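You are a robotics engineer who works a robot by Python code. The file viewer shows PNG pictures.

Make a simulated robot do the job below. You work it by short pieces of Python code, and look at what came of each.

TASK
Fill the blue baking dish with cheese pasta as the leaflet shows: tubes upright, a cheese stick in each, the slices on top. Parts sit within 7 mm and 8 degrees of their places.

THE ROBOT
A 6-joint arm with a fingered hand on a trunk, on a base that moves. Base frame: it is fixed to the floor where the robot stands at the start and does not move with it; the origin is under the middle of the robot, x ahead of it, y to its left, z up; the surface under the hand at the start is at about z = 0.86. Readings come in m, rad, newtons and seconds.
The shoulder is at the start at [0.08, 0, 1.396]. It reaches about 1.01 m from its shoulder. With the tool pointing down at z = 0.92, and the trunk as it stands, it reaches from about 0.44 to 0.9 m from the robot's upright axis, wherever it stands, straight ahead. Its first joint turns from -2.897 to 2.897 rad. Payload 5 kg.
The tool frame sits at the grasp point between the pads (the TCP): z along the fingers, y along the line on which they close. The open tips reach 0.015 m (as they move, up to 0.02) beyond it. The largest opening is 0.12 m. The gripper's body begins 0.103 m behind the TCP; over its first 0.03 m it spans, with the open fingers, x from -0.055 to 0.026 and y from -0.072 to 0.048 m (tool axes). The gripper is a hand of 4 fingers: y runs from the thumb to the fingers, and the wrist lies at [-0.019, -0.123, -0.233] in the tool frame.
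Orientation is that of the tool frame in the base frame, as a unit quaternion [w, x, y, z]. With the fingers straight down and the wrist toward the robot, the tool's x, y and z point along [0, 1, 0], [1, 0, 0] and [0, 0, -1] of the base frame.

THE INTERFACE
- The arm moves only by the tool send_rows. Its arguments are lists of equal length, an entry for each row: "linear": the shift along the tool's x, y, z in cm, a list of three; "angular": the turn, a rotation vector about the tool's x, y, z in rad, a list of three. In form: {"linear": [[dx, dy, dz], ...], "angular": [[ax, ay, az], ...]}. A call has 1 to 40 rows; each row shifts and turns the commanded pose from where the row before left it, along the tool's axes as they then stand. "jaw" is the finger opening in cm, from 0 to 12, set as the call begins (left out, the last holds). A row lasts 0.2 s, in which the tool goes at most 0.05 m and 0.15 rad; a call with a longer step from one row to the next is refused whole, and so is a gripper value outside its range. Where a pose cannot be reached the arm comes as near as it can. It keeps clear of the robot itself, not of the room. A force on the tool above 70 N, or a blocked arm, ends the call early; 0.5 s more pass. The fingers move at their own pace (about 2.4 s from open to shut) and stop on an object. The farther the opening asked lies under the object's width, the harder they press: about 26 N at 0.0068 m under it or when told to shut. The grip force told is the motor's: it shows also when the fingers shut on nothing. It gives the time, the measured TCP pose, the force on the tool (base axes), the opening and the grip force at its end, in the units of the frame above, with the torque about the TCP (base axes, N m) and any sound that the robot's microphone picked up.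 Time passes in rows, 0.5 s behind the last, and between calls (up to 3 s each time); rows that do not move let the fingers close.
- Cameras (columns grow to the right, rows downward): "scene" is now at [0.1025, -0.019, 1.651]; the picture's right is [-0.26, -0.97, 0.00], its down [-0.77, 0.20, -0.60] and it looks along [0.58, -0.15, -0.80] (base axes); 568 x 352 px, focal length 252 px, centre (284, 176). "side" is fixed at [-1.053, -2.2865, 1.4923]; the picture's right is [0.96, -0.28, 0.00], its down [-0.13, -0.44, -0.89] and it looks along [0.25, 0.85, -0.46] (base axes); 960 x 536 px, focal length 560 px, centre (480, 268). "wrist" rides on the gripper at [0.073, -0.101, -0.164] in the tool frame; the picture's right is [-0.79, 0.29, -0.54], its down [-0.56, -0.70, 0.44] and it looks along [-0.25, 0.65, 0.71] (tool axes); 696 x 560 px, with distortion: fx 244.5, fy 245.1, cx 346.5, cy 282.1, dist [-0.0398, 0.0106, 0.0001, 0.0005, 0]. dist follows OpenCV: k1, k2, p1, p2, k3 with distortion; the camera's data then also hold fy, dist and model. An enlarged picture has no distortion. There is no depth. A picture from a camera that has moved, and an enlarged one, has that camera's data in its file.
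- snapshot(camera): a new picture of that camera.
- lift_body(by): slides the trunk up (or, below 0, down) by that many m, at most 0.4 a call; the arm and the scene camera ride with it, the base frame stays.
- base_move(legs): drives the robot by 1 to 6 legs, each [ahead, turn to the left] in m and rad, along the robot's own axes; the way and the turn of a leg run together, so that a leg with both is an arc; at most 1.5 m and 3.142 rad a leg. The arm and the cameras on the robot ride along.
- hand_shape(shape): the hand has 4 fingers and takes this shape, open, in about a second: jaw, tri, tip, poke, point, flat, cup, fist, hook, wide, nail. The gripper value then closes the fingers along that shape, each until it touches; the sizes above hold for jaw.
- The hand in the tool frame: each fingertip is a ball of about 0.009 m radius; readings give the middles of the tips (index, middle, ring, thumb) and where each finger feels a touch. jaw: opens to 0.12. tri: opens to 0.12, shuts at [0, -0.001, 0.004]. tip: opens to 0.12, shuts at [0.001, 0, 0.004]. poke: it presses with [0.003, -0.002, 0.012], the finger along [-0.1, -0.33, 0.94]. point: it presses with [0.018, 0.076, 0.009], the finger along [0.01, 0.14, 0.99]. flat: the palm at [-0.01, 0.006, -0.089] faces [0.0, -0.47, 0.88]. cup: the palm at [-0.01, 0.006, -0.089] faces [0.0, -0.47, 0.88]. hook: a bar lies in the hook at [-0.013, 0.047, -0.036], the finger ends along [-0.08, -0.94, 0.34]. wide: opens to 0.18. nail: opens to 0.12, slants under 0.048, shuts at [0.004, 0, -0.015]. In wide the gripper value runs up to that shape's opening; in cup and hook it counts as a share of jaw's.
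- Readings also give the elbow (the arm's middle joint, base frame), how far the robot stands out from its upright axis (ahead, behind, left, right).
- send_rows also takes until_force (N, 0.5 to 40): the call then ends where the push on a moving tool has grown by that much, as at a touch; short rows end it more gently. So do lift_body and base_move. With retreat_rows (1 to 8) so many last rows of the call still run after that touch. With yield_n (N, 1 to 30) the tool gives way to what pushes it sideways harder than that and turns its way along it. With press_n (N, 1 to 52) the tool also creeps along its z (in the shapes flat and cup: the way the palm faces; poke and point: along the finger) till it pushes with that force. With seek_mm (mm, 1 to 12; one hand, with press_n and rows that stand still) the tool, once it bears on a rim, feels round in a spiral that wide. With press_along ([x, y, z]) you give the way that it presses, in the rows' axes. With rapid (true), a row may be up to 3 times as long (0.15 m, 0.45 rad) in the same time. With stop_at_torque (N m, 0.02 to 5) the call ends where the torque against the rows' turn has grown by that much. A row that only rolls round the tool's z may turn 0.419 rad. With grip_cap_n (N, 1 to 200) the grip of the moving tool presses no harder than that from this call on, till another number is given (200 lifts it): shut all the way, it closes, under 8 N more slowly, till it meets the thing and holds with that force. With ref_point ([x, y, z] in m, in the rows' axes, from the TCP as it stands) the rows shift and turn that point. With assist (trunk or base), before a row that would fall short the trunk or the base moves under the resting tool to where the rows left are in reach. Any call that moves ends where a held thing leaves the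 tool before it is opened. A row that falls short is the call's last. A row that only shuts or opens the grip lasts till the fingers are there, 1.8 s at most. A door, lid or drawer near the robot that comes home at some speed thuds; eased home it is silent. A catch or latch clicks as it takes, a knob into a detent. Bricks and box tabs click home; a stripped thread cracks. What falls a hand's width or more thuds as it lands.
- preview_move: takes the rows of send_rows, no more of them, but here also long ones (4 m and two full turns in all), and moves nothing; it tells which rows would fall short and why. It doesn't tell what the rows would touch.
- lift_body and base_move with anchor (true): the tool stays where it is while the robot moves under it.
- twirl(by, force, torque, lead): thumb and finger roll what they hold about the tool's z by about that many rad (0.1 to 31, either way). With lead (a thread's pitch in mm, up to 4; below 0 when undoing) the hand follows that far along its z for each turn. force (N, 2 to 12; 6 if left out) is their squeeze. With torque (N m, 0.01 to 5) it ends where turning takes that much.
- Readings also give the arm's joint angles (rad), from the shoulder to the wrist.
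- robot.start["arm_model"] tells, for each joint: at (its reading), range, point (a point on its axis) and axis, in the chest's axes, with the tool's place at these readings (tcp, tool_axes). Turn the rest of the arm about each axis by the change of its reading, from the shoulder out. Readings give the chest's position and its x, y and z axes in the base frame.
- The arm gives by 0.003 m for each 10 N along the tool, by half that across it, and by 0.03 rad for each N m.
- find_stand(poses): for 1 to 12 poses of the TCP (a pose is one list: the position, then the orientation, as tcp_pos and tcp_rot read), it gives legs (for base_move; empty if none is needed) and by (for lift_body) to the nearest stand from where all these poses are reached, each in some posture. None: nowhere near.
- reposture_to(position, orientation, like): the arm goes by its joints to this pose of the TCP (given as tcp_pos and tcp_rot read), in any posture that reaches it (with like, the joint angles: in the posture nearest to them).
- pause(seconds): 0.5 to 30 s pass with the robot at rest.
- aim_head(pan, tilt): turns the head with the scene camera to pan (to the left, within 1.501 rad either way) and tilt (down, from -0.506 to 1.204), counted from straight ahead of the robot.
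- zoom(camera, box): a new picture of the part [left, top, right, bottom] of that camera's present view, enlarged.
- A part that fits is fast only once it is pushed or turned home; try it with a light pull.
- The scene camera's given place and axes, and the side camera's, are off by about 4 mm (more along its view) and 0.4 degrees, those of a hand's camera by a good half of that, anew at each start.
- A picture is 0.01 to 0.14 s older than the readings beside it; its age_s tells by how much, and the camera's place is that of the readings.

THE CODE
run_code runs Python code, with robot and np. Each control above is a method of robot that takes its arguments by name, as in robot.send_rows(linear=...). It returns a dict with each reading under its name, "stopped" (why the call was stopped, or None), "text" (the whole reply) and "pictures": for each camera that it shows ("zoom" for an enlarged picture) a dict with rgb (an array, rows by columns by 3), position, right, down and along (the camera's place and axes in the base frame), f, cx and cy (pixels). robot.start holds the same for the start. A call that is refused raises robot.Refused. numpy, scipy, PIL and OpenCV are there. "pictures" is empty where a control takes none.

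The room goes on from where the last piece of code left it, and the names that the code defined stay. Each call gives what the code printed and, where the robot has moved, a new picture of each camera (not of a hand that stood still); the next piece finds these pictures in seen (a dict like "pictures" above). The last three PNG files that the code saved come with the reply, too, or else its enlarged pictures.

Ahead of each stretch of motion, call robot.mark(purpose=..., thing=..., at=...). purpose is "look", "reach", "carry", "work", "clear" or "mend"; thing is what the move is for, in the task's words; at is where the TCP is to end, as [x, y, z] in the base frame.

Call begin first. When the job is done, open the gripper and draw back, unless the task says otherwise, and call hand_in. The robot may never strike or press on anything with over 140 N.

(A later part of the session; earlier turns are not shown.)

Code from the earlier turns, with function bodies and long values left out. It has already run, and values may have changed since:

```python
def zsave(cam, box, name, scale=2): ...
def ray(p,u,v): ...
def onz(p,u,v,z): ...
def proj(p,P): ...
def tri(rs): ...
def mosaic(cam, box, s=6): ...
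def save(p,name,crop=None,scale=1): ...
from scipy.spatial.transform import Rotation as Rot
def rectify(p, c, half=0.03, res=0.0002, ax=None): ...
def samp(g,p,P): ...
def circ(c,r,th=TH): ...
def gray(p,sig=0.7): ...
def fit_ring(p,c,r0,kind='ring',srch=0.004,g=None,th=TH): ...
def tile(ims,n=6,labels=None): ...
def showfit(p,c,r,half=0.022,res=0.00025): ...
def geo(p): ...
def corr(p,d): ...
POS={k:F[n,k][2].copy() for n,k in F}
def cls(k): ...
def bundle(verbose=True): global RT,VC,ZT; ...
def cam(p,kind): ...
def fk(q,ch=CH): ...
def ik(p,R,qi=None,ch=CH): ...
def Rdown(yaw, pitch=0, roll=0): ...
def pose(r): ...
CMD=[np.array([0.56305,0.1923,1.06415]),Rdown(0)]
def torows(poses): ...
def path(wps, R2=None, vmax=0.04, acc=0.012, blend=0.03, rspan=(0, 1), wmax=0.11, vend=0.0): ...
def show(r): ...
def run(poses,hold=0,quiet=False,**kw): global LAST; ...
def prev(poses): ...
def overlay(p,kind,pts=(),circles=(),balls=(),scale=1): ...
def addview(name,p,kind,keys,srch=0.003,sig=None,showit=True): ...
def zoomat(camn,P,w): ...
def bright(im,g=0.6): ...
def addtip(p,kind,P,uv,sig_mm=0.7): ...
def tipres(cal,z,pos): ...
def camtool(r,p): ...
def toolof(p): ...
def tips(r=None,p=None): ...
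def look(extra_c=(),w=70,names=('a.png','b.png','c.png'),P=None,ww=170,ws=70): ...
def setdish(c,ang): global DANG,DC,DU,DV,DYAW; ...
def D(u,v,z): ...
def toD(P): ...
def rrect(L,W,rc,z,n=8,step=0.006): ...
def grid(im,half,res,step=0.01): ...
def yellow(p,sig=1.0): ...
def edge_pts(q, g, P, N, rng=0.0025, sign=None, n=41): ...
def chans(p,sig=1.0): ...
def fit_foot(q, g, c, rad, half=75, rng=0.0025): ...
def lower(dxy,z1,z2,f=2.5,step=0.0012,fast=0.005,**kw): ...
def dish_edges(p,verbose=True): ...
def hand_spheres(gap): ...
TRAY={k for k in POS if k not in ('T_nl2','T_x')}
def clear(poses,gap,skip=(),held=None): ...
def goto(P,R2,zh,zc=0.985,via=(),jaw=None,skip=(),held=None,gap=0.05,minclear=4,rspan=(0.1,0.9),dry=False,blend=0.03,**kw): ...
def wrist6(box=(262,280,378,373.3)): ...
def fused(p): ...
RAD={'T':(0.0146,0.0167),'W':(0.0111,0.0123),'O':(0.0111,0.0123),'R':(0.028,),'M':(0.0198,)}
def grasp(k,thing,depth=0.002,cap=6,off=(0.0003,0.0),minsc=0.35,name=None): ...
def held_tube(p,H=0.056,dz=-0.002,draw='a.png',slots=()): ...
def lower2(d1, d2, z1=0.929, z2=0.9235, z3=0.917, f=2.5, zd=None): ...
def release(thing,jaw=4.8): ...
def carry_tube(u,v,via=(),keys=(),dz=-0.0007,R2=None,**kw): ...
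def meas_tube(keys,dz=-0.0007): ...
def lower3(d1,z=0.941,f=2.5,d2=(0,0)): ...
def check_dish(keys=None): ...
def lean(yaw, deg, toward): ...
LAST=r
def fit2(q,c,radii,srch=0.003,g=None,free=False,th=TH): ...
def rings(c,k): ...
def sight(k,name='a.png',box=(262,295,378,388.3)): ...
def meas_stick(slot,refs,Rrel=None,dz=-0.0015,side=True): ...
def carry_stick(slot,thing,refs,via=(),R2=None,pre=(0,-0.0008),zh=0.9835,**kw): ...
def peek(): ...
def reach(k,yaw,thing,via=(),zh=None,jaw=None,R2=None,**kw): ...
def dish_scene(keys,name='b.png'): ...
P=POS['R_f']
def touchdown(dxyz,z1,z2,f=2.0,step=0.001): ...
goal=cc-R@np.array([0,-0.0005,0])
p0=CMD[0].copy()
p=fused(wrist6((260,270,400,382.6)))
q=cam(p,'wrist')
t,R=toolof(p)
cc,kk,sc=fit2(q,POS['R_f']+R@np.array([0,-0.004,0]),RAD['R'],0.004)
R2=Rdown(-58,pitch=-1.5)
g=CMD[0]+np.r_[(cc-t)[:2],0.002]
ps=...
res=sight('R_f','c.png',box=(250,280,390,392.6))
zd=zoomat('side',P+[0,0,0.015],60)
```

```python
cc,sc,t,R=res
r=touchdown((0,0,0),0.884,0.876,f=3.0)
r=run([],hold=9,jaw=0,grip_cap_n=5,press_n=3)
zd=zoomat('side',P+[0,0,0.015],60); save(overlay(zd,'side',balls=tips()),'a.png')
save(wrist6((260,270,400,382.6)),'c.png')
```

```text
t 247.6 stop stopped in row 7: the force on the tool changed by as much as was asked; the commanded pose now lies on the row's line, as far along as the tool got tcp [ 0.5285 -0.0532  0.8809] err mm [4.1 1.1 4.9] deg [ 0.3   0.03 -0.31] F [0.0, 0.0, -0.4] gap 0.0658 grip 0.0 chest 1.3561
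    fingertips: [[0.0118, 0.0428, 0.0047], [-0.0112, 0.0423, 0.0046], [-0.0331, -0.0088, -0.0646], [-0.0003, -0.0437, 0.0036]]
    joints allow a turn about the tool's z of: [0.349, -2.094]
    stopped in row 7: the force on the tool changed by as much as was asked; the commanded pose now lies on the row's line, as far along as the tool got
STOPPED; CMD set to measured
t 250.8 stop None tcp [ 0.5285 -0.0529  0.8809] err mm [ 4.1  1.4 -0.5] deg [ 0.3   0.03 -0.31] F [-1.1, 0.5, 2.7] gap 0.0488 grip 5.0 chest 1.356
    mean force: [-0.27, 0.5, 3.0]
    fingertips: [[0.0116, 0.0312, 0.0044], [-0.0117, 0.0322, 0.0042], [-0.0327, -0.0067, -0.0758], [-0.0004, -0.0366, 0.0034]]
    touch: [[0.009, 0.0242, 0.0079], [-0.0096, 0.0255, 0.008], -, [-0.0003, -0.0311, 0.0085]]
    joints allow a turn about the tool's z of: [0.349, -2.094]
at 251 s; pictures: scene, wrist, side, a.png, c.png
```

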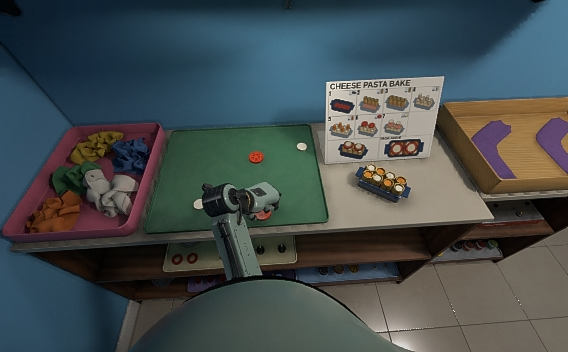

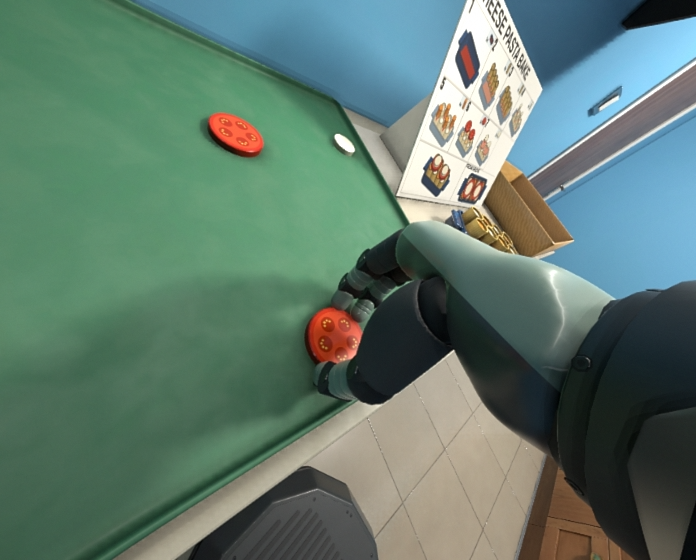

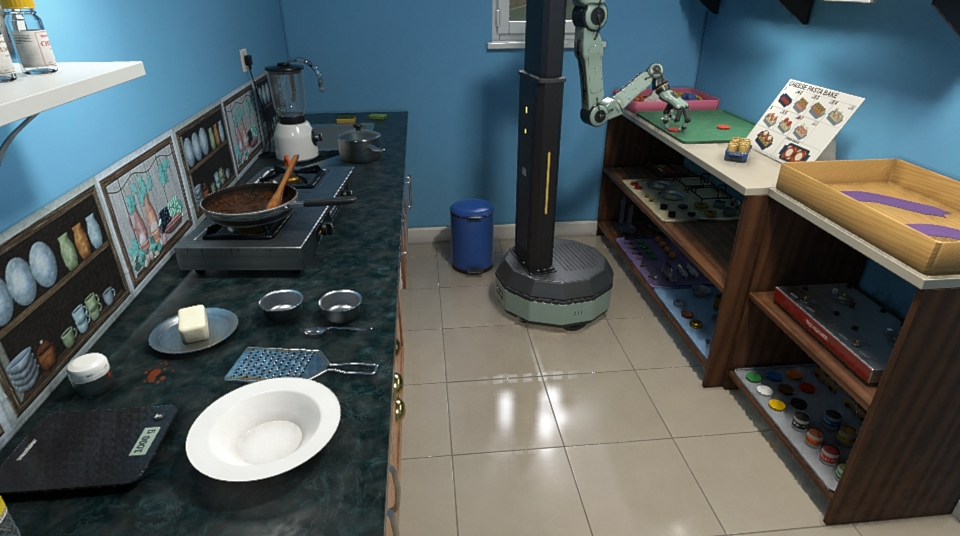

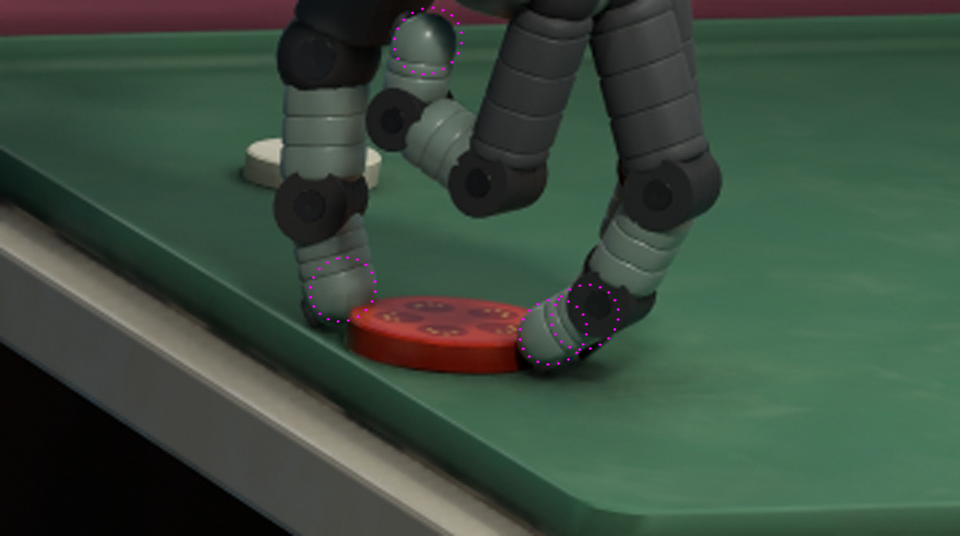

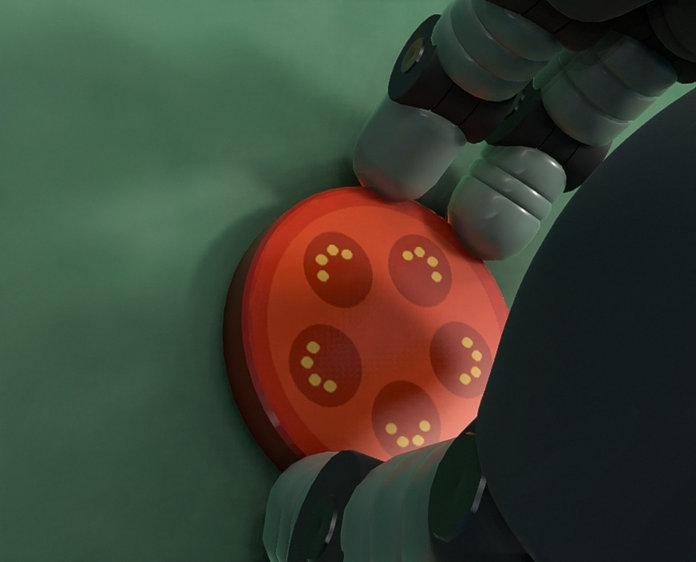

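```python
robot.mark(purpose='carry',thing='tomato slice',at=D(-0.0348,0,0.939).tolist())
p0=CMD[0].copy()
r=run([(p0+[0,0,z],CMD[1]) for z in (0.002,0.005,0.010)])
zd=zoomat('side',P+[0,0,0.015],60); save(overlay(zd,'side',balls=tips()),'a.png')
save(wrist6((260,270,400,382.6)),'c.png')
```

```text
t 252.3 stop stopped in row 3: the held thing left the tool; the commanded pose is now the measured one tcp [ 0.5288 -0.0549  0.8899] err mm [ 4.4 -0.6 -1.5] deg [ 0.3   0.04 -0.2 ] F [-0.6, 0.7, 0.6] gap 0.0276 grip 0.1 chest 1.356
    fingertips: [[0.0114, 0.0207, 0.0045], [-0.0112, 0.0219, 0.0042], [-0.0329, -0.0094, -0.0655], [0.0003, -0.0251, 0.0033]]
    touch: [-, -, -, [0.0038, -0.0292, 0.014]]
    joints allow a turn about the tool's z of: [0.349, -2.094]
    stopped in row 3: the held thing left the tool; the commanded pose is now the measured one
STOPPED; CMD set to measured
at 253 s; pictures: scene, wrist, side, a.png, c.png
```

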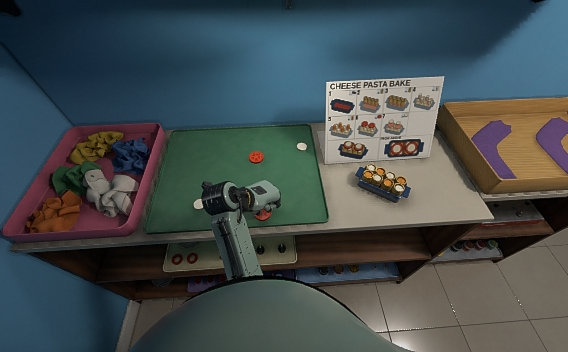

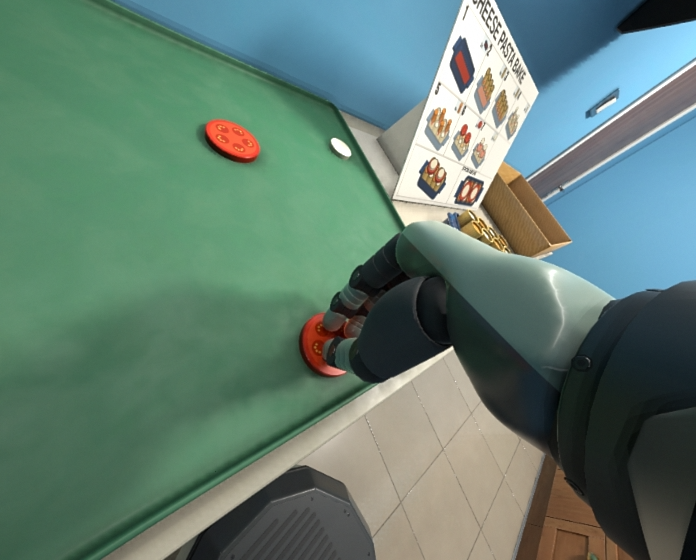

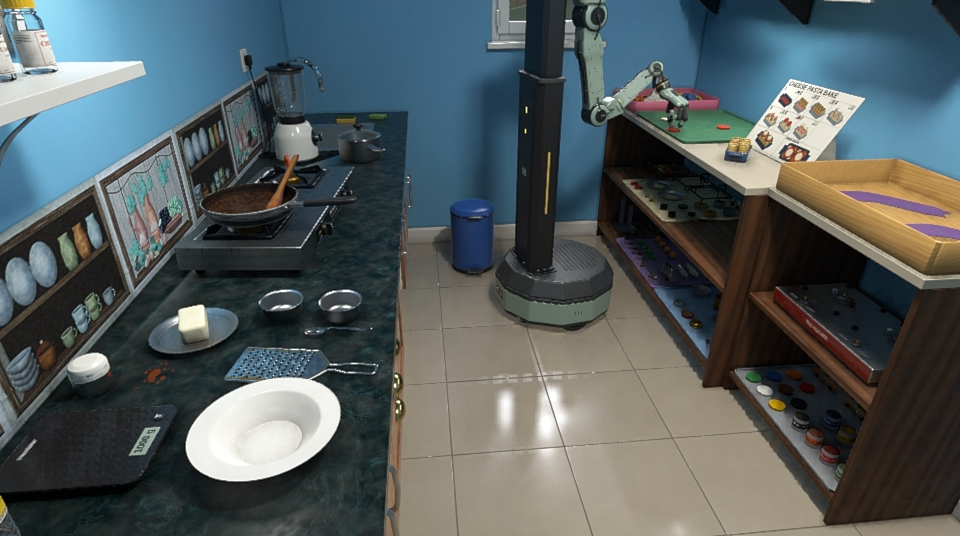

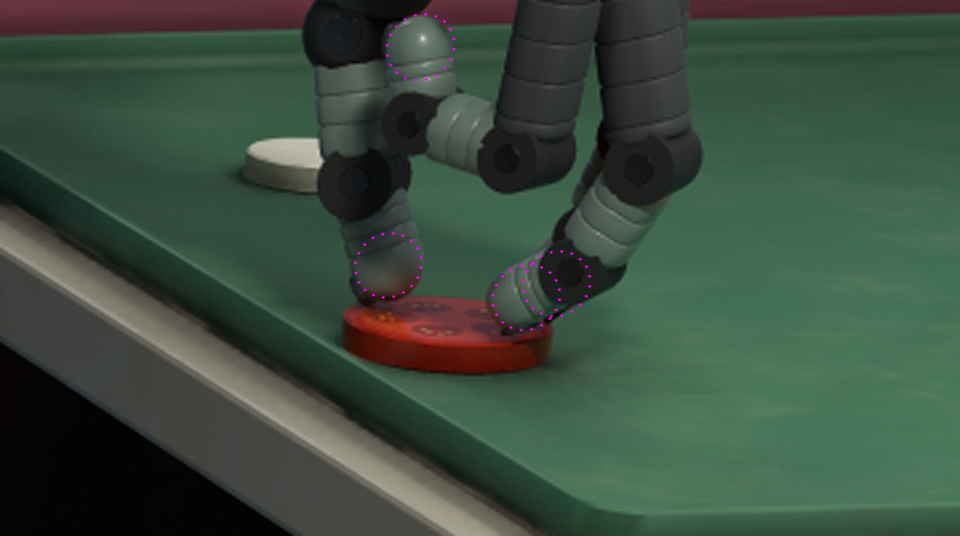

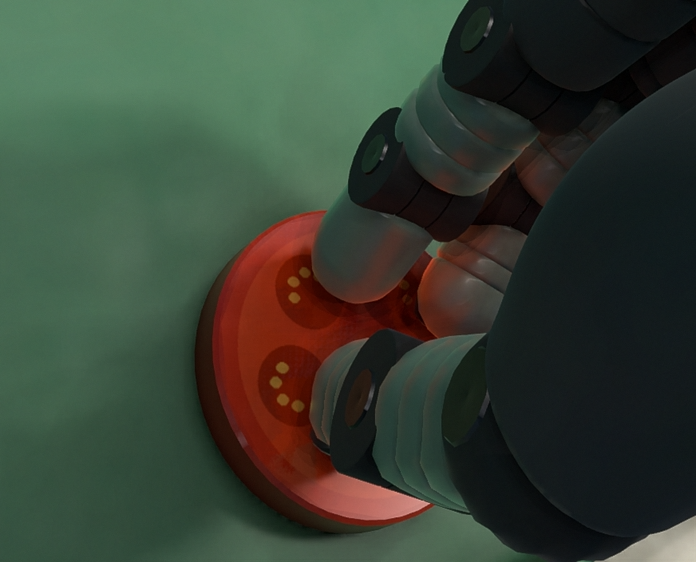

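```python
BIAS=np.zeros(3)
robot.mark(purpose='mend',thing='tomato slice',at=[0.526,-0.052,0.879])
p=fused(wrist6((260,270,400,382.6))); q=cam(p,'wrist'); t,R=toolof(p)
cc,kk,sc=fit2(q,POS['R_f']+R@np.array([0,-0.003,0]),RAD['R'],0.004); print(cc,sc,(R.T@(cc-t)*1000).round(1))
POS['R_f']=cc.copy()
R2=Rdown(-59,pitch=-3.2)
g=CMD[0]+np.r_[(cc-t)[:2],0.004]
rv=Rot.from_matrix(CMD[1].T@R2).as_rotvec()
ps=[(np.r_[(CMD[0]+(g-CMD[0])*u)[:2],g[2]],CMD[1]@Rot.from_rotvec(rv*u).as_matrix()) for u in np.linspace(0,1,6)[1:]]
r=run(ps,hold=1,jaw=6.6)
res=sight('R_f','c.png',box=(250,280,390,392.6))
zd=zoomat('side',P+[0,0,0.015],60); save(overlay(zd,'side',balls=tips()),'a.png')
```

```text
[ 0.52695483 -0.05251047  0.87513956] 0.747576498293422 [-0.1 -3.5 14.9]
t 254.6 stop None tcp [ 0.5267 -0.0547  0.8944] err mm [-0.4 -2.4  0.5] deg [ 0.01 -0.07 -0.26] F [-0.2, 0.1, 0.5] gap 0.0639 grip 0.2 chest 1.356
    fingertips: [[0.0121, 0.0407, 0.0048], [-0.0117, 0.0418, 0.0049], [-0.0331, -0.0091, -0.0651], [0.0, -0.0428, 0.0046]]
    joints allow a turn about the tool's z of: [0.349, -2.094]
R_f seen off by [-0.1  0.3  0. ] score 0.84 in tool [ 0.9 -1.8 18.9]
at 255 s; pictures: scene, wrist, side, c.png, a.png
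```

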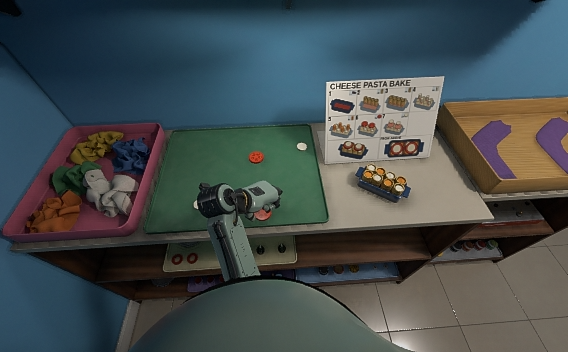

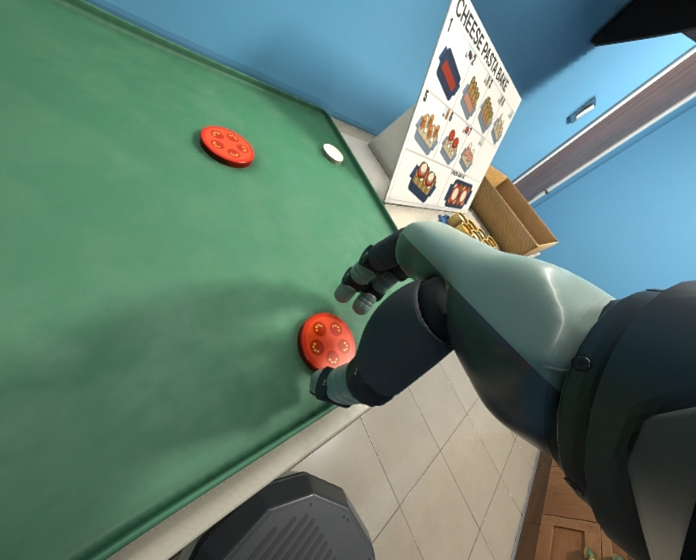

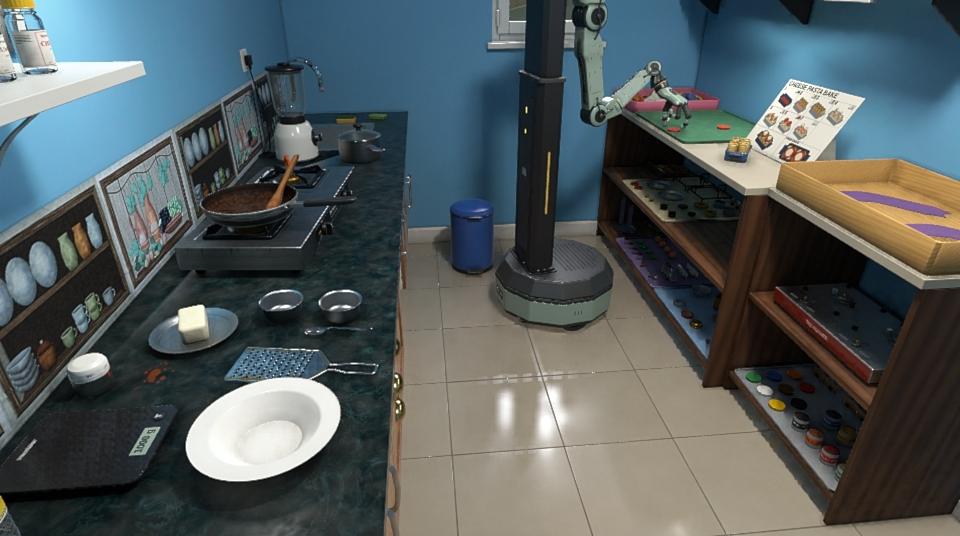

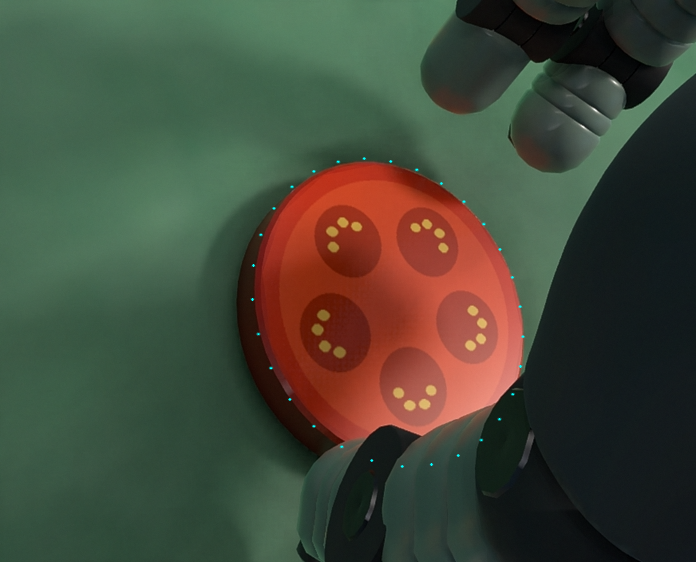

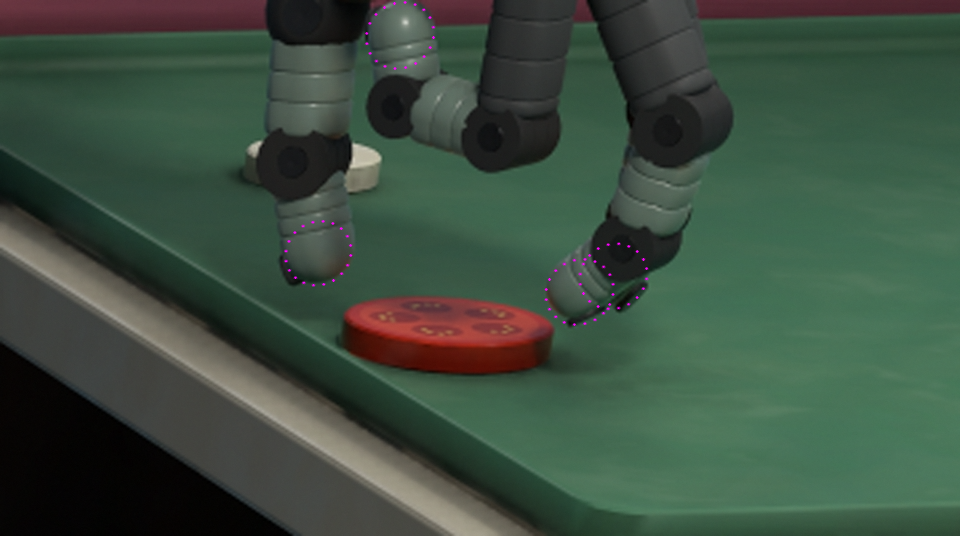

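```python
def resync():
    p=robot.snapshot(camera='wrist')['pictures']['wrist']; t,R=toolof(p)
    CMD[0]=np.r_[CMD[0][:2],(t[2]+pose(LAST)[0][2])/2]
g=CMD[0]+CMD[1]@np.array([0.0006,0,0])+[0,0,-0.004]
r=run([(g,CMD[1])],hold=8,press_n=5); resync()
zd=zoomat('side',P+[0,0,0.015],60); save(overlay(zd,'side',balls=tips()),'a.png')
save(wrist6((260,270,400,382.6)),'c.png'); print(tips())
```

```text
t 256.6 stop None tcp [ 0.5262 -0.0536  0.8826] err mm [-1.4 -1.7 -7.3] deg [ 0.34  0.02 -0.25] F [0.2, -0.4, 5.1] gap 0.0655 grip 0.0 chest 1.356
    mean force: [0.16, 0.14, 2.6]
    fingertips: [[0.0121, 0.0407, 0.0048], [-0.0117, 0.0418, 0.0049], [-0.0331, -0.0091, -0.0651], [0.0, -0.0428, 0.0046]]
    touch: [-, -, -, [0.0043, -0.048, 0.0146]]
    joints allow a turn about the tool's z of: [0.349, -2.269]
[[ 0.55736857 -0.07992097  0.87994662]
 [ 0.53749084 -0.0930555   0.87980494]
 [ 0.49110673 -0.05756606  0.94716802]
 [ 0.5042776  -0.01446217  0.87604859]]
at 257 s; pictures: scene, wrist, side, a.png, c.png
```

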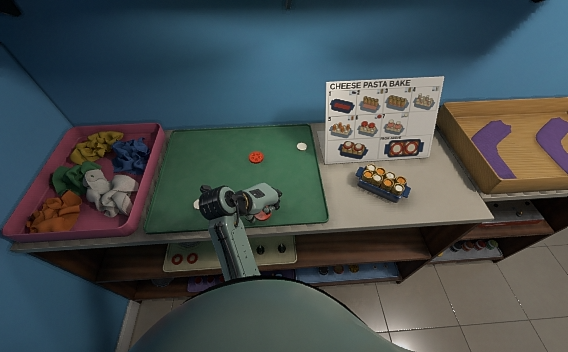

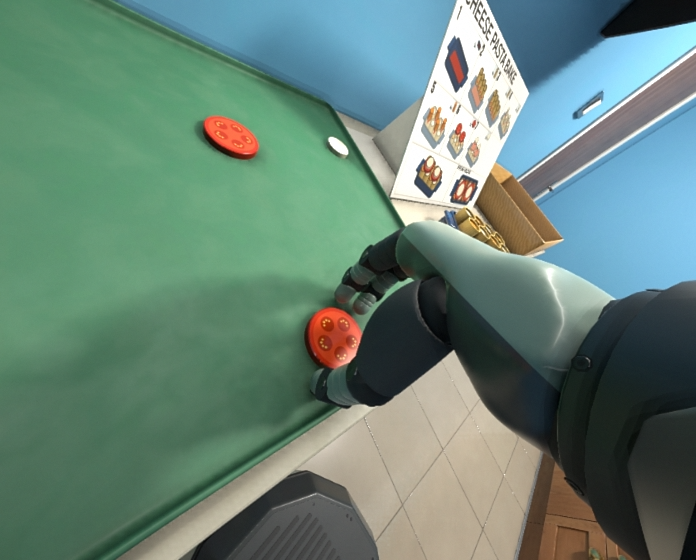

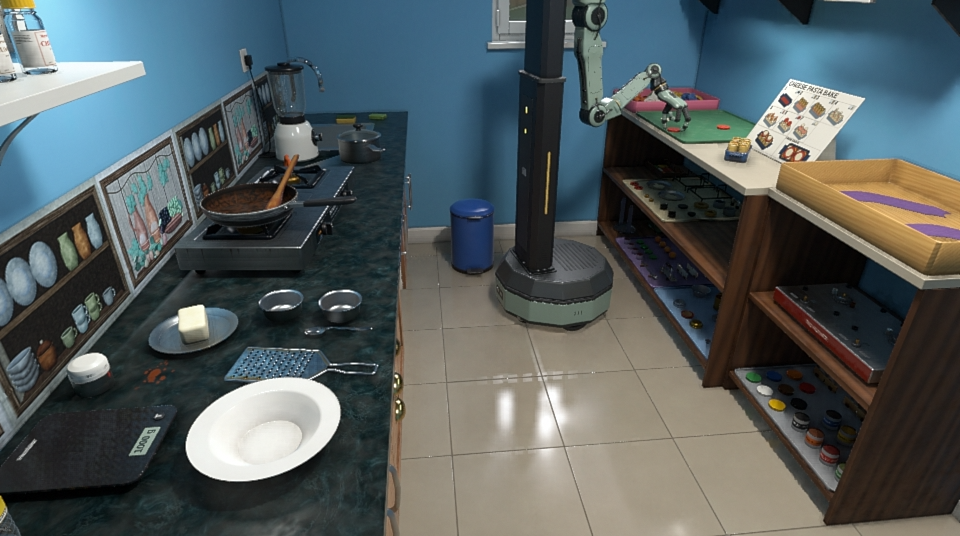

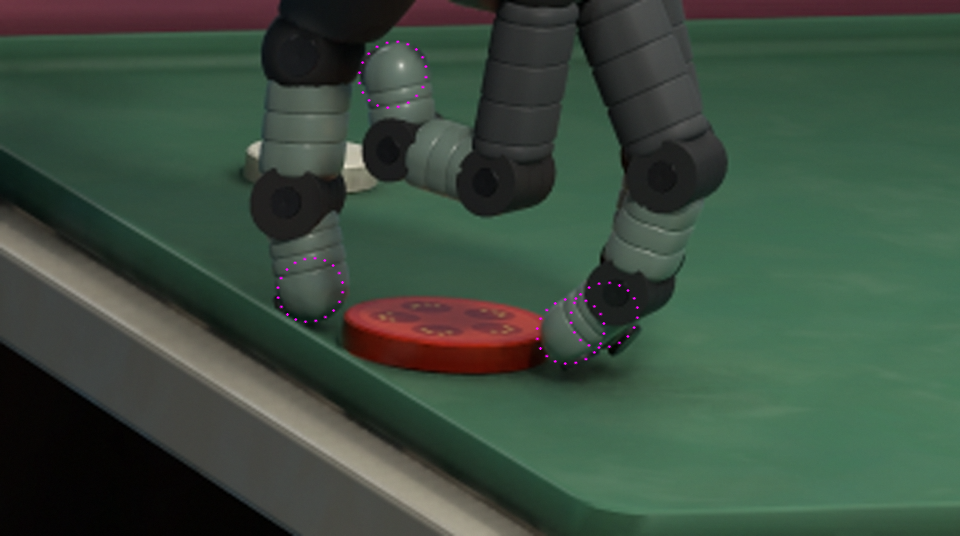

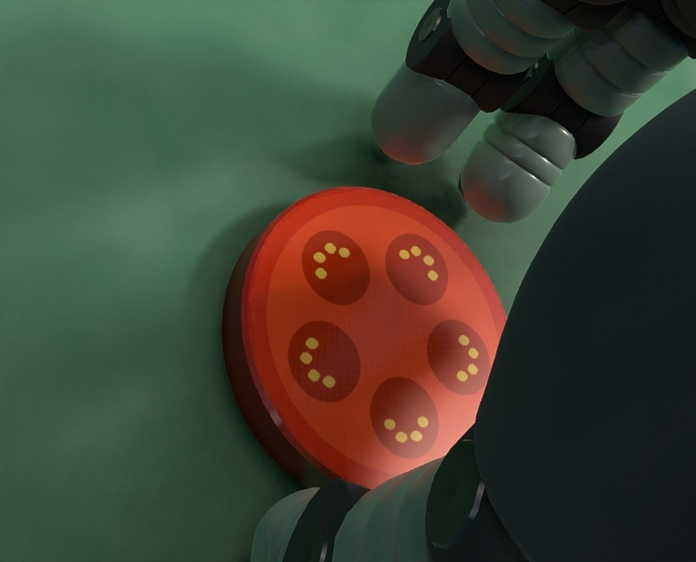

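```python
robot.mark(purpose='mend',thing='tomato slice',at=[0.527,-0.052,0.905])
g=CMD[0]+[0,0,0.022]
r=run(path([g],Rdown(-59),vmax=0.012),quiet=True)
r=robot.hand_shape(shape='nail'); LAST=r; show(r)
r=run([],hold=1,jaw=6.4)
t,R=toolof(robot.snapshot(camera='wrist')['pictures']['wrist'])
zd=zoomat('side',t+[0,0,0.01],60); save(overlay(zd,'side',balls=tips()),'a.png')
save(bright(wrist6((280,250,420,412))['rgb'],0.7),'c.png')
```

```text
t 258.5 stop None tcp [ 0.5267 -0.0539  0.9013] err mm [-0.9 -2.  -3.4] deg [ 0.11  0.03 -0.04] F [-0.6, -0.6, 1.2] gap 0.1105 grip 0.0 chest 1.3555
    fingertips: [[0.0015, 0.0659, 0.0037], [-0.0122, -0.0039, -0.0531], [-0.0331, -0.0091, -0.0651], [0.0012, -0.0689, 0.0022]]
t 260.2 stop None tcp [ 0.5267 -0.054   0.9012] err mm [-0.9 -2.1 -3.5] deg [ 0.11  0.03 -0.04] F [0.4, -0.4, 0.0] gap 0.0634 grip 0.0 chest 1.3555
    mean force: [0.17, -0.01, 0.01]
    fingertips: [[0.0002, 0.0409, -0.0022], [-0.012, -0.0039, -0.0554], [-0.0339, -0.0083, -0.0642], [-0.0006, -0.0418, -0.0026]]
    joints allow a turn about the tool's z of: [0.175, -2.094]
at 260 s; pictures: scene, wrist, side, a.png, c.png
```

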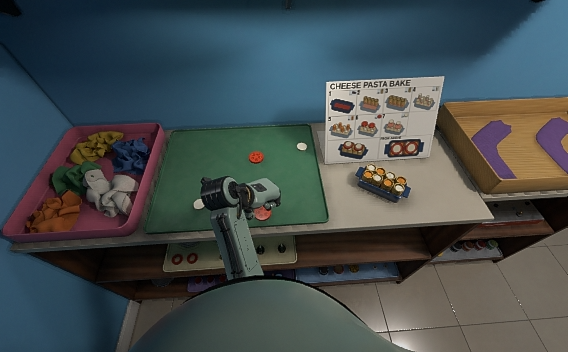

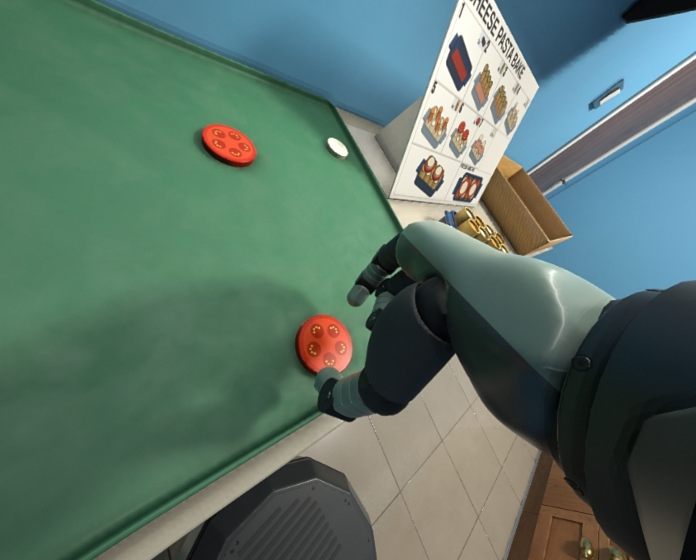

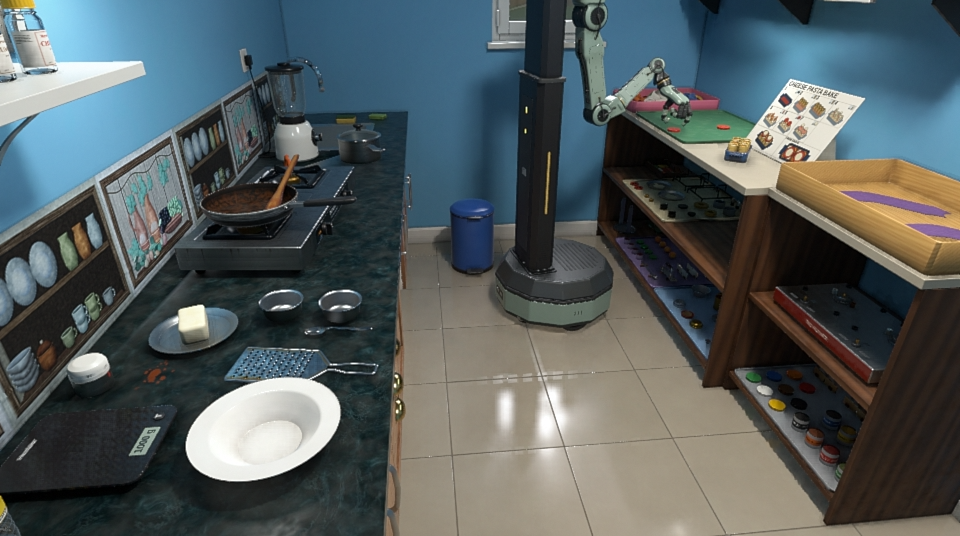

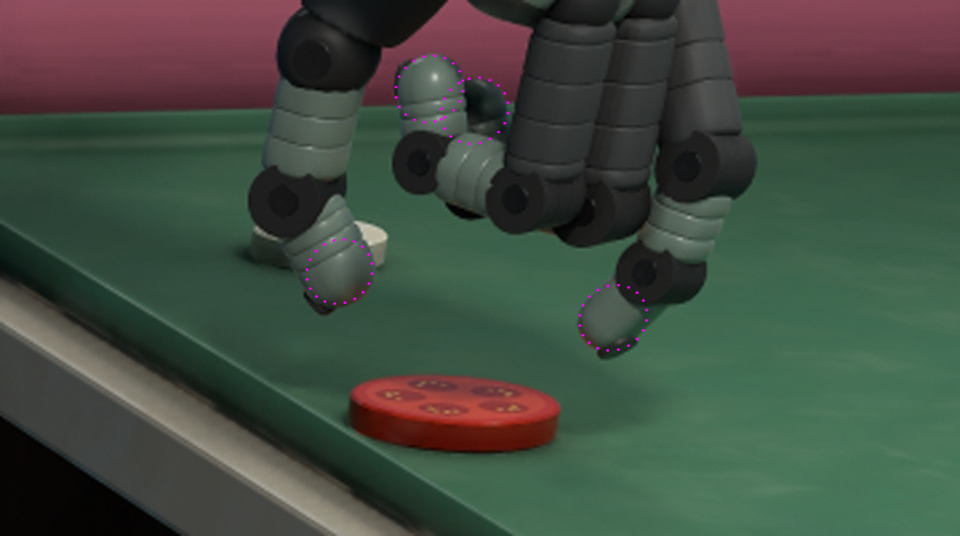

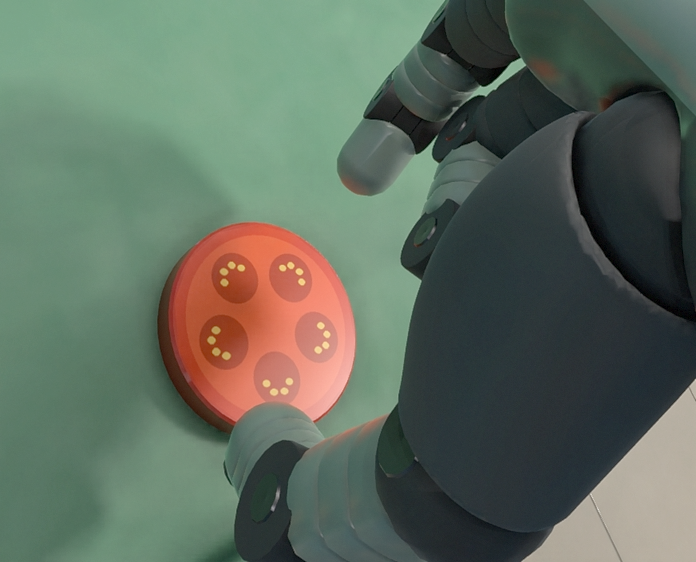

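```python
import inspect
print(POS['R_f'], RAD)
resync(); print(CMD[0])
cc,sc,t,R=sight('R_f','a.png',box=(250,280,390,392.6))
print(cc,t)
p=robot.snapshot(camera='wrist')['pictures']['wrist']; save(p['rgb'],'b.png')
```

```text
[ 0.52695483 -0.05251047  0.87513956] {'T': (0.0146, 0.0167), 'W': ((0.011, 0.0), (0.0123, -0.0013)), 'O': ((0.011, 0.0), (0.0123, -0.0013)), 'R': ((0.029, -0.0012),), 'M': ((0.0189, 0), (0.02, -0.001))}
[ 0.52762711 -0.05194937  0.90153465]
R_f seen off by [-0.8 -0.1  0. ] score 0.9 in tool [-0.5 -0.8 26.4]
[ 0.52615841 -0.05256181  0.87513956] [ 0.52703554 -0.05309003  0.90153465]
at 260 s; pictures: a.png, b.png
```

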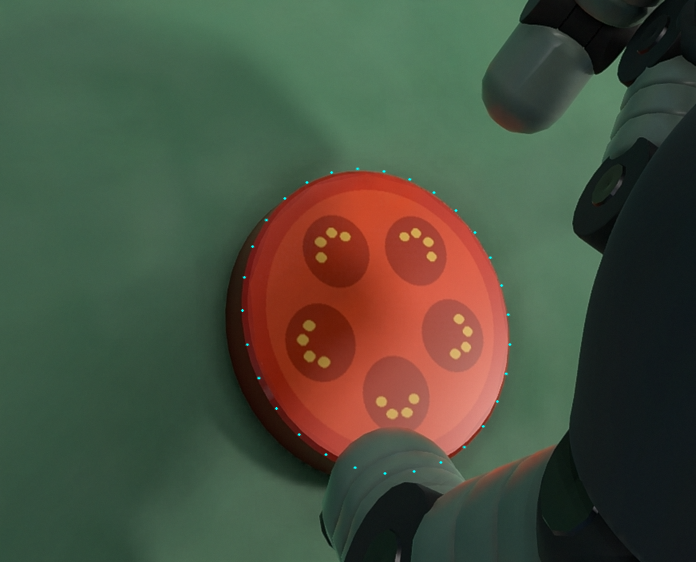

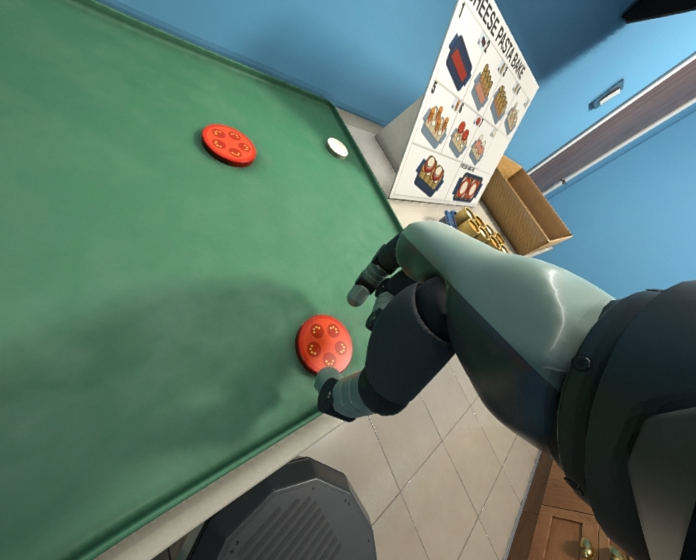

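```python
robot.mark(purpose='reach',thing='tomato slice',at=[0.5265,-0.0526,0.869])
POS['R_f'][:2]=cc[:2]
P=CMD[0].copy(); P[0]-=0.0004; P[2]=0.8775
r=run(path([P],vmax=0.008,acc=0.004),hold=1,jaw=5.9)
print(r['fingertips'])
cc,sc,t,R=sight('R_f','a.png',box=(250,280,390,392.6))
print(tips().round(4))
```

```text
t 261.6 stop None tcp [ 0.5241 -0.0524  0.8788] err mm [-3.1 -0.5  1.3] deg [ 0.11  0.03 -0.04] F [-0.6, -0.6, -0.5] gap 0.0595 grip 0.0 chest 1.3555
    fingertips: [[-0.0003, 0.0376, -0.0059], [-0.0119, -0.0042, -0.0562], [-0.0331, -0.0081, -0.0664], [0.0005, -0.0405, -0.007]]
    joints allow a turn about the tool's z of: [0.349, -2.269]
[[-0.0003, 0.0376, -0.0059], [-0.0119, -0.0042, -0.0562], [-0.0331, -0.0081, -0.0664], [0.0005, -0.0405, -0.007]]
R_f seen off by [-0.8  0.3  0. ] score 0.93 in tool [-0.4 -0.5  3.1]
[[ 0.5454 -0.0855  0.884 ]
 [ 0.514  -0.0558  0.9345]
 [ 0.4938 -0.0634  0.9446]
 [ 0.506  -0.0181  0.8854]]
at 262 s; pictures: scene, wrist, side, a.png
```

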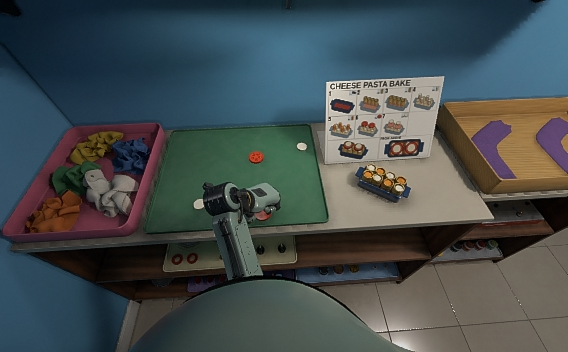

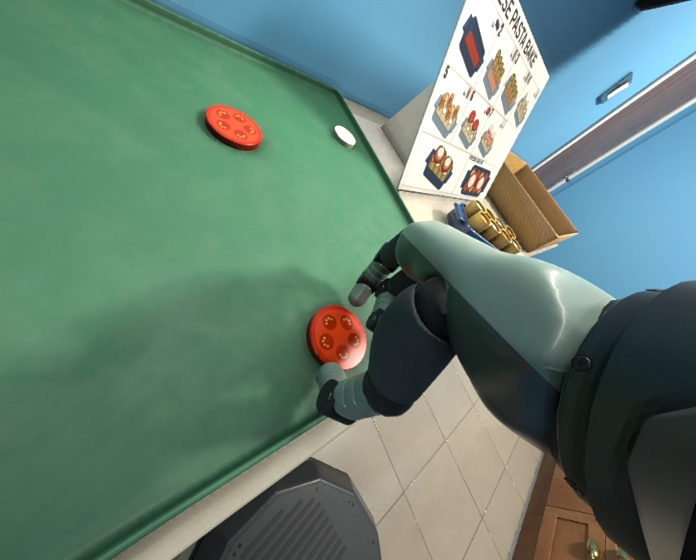

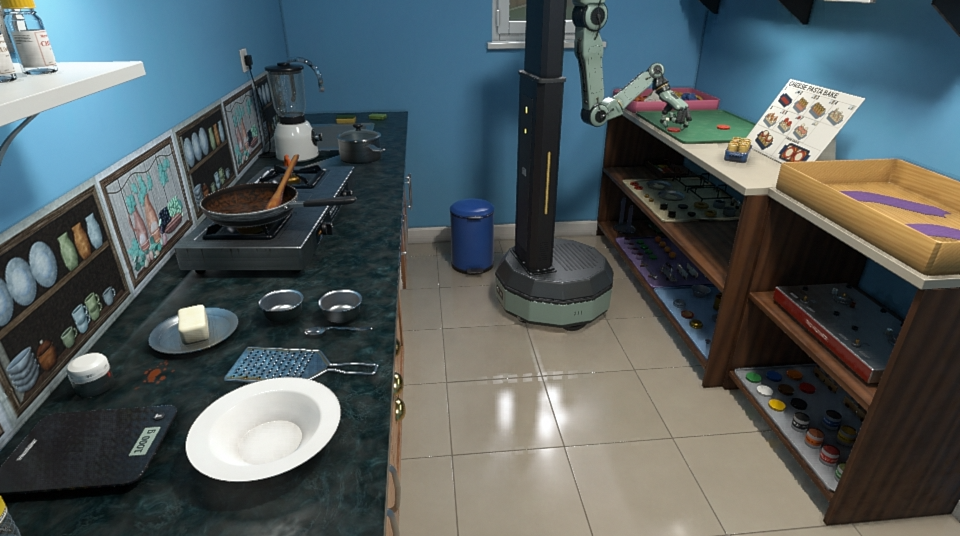

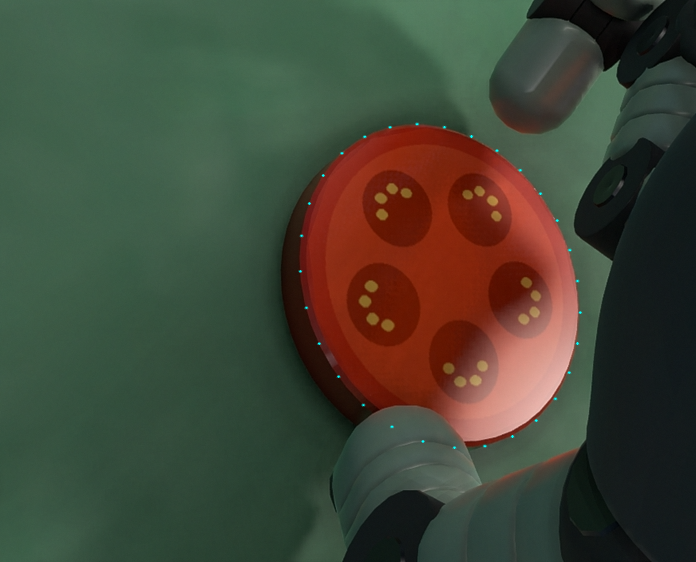

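```python
r=run([],hold=8,press_n=7)
print(r.get('mean force'))
resync()
cc,sc,t,R=sight('R_f','a.png',box=(250,280,390,392.6))
print(t, tips().round(4))
z=zoomat('side',POS['R_f'],100); save(z['rgb'],'b.png')
```

```text
t 263.4 stop None tcp [ 0.5272 -0.0532  0.8702] err mm [-0.  -1.3 -7.3] deg [ 0.14 -0.08 -0.04] F [-1.7, 0.9, 7.5] gap 0.059 grip 0.0 chest 1.3559
    mean force: [-0.46, 0.07, 3.85]
    fingertips: [[-0.0004, 0.0395, -0.0064], [-0.0119, -0.0042, -0.0562], [-0.0331, -0.0081, -0.0664], [0.0002, -0.04, -0.0078]]
    touch: [[0.0036, 0.0382, 0.0051], -, -, [-0.0042, -0.0379, 0.0052]]
    joints allow a turn about the tool's z of: [0.349, -2.269]
[-0.46, 0.07, 3.85]
R_f seen off by [ 0.9 -0.1  0. ] score 0.91 in tool [-0.1  0.  -4.5]
[ 0.52715858 -0.05256825  0.87068186] [[ 0.5469 -0.0867  0.8775]
 [ 0.5145 -0.0552  0.9273]
 [ 0.4943 -0.0627  0.9374]
 [ 0.5067 -0.0181  0.879 ]]
at 263 s; pictures: scene, wrist, side, a.png, b.png
```

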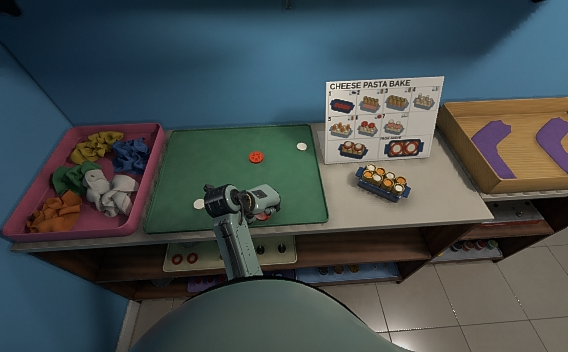

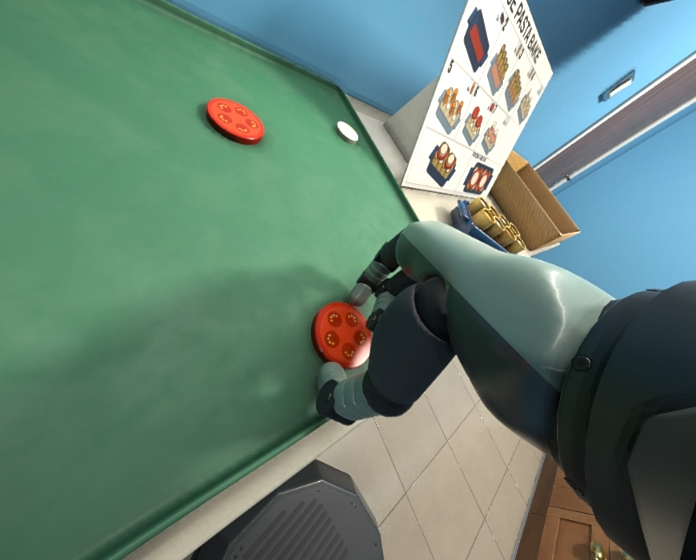

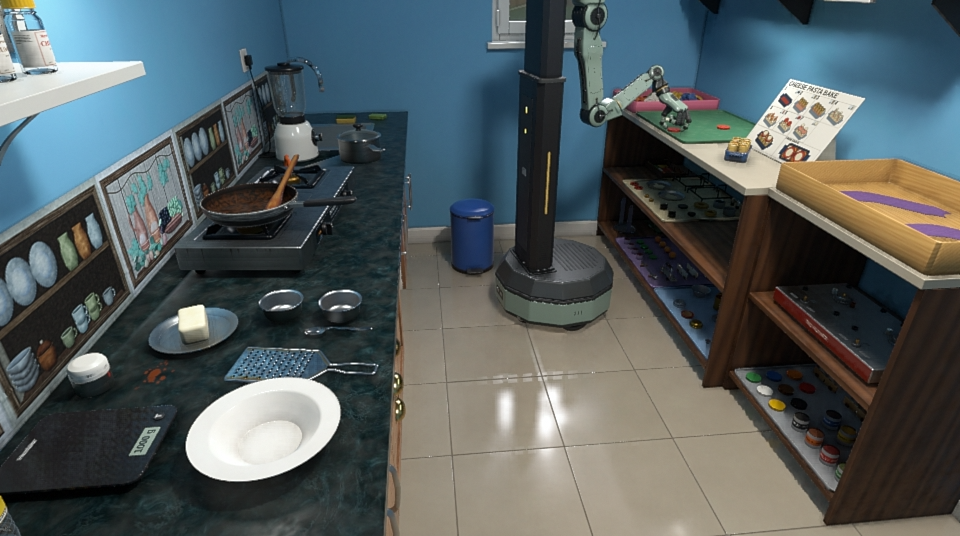

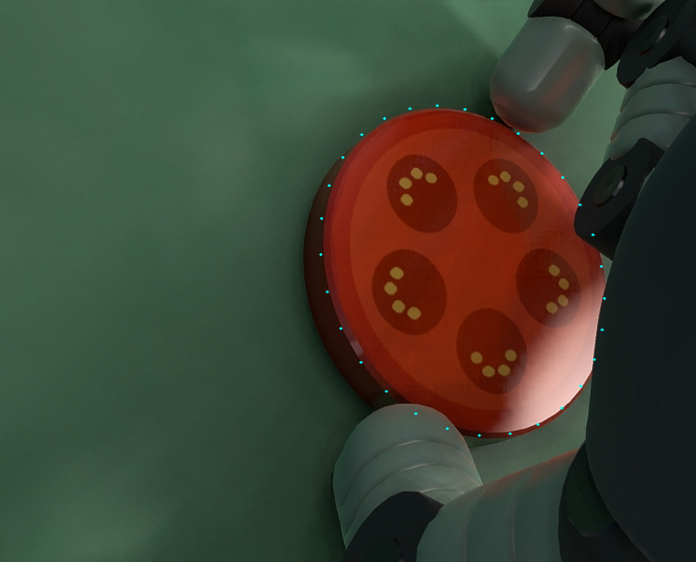

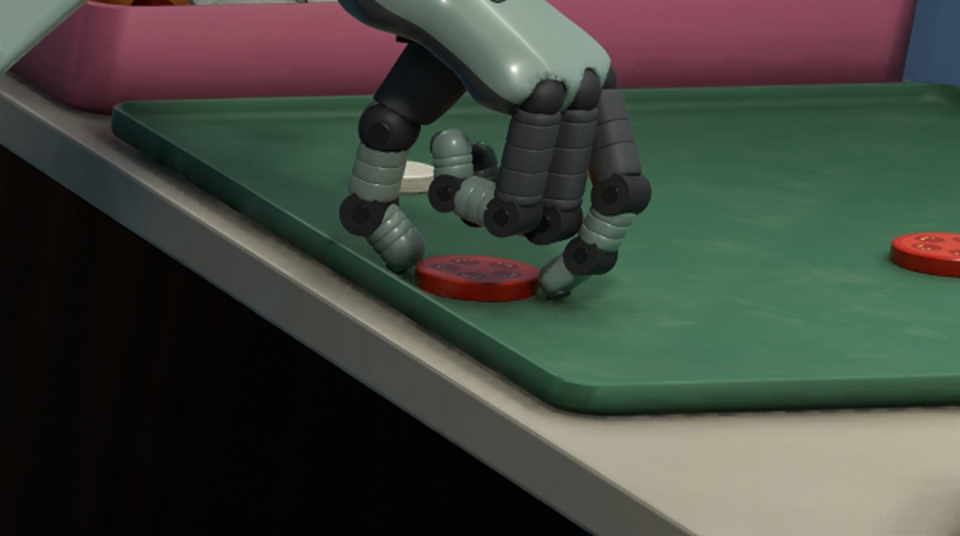

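```python
robot.mark(purpose='reach',thing='tomato slice',at=[0.5268,-0.0526,0.866])
r=run([],hold=6,press_n=7,jaw=5.45,grip_cap_n=7)
resync()
cc,sc,t,R=sight('R_f','a.png',box=(250,280,390,392.6))
print(t, tips().round(4))
z=zoomat('side',POS['R_f'],100); save(z['rgb'],'b.png')
```

```text
t 265.0 stop None tcp [ 0.5267 -0.0541  0.8675] err mm [-0.5 -2.2 -3.2] deg [ 0.09 -0.33 -0.15] F [0.5, -1.4, 6.5] gap 0.0563 grip 4.9 chest 1.3559
    mean force: [0.97, -0.94, 5.33]
    fingertips: [[0.0013, 0.0349, -0.0073], [-0.0122, -0.0046, -0.0641], [-0.033, -0.0061, -0.0735], [0.0015, -0.0357, -0.0087]]
    touch: [[0.0039, 0.0316, 0.0008], -, -, [0.0004, -0.0289, -0.005]]
    joints allow a turn about the tool's z of: [0.349, -2.269]
R_f seen off by [0.5 0.  0. ] score 0.79 in tool [ 0.1 -0.5 -7.1]
[ 0.52680565 -0.05306164  0.86804269] [[ 0.5454 -0.0825  0.8759]
 [ 0.5134 -0.0555  0.9326]
 [ 0.4947 -0.0648  0.942 ]
 [ 0.5095 -0.0217  0.8773]]
at 265 s; pictures: scene, wrist, side, a.png, b.png
```

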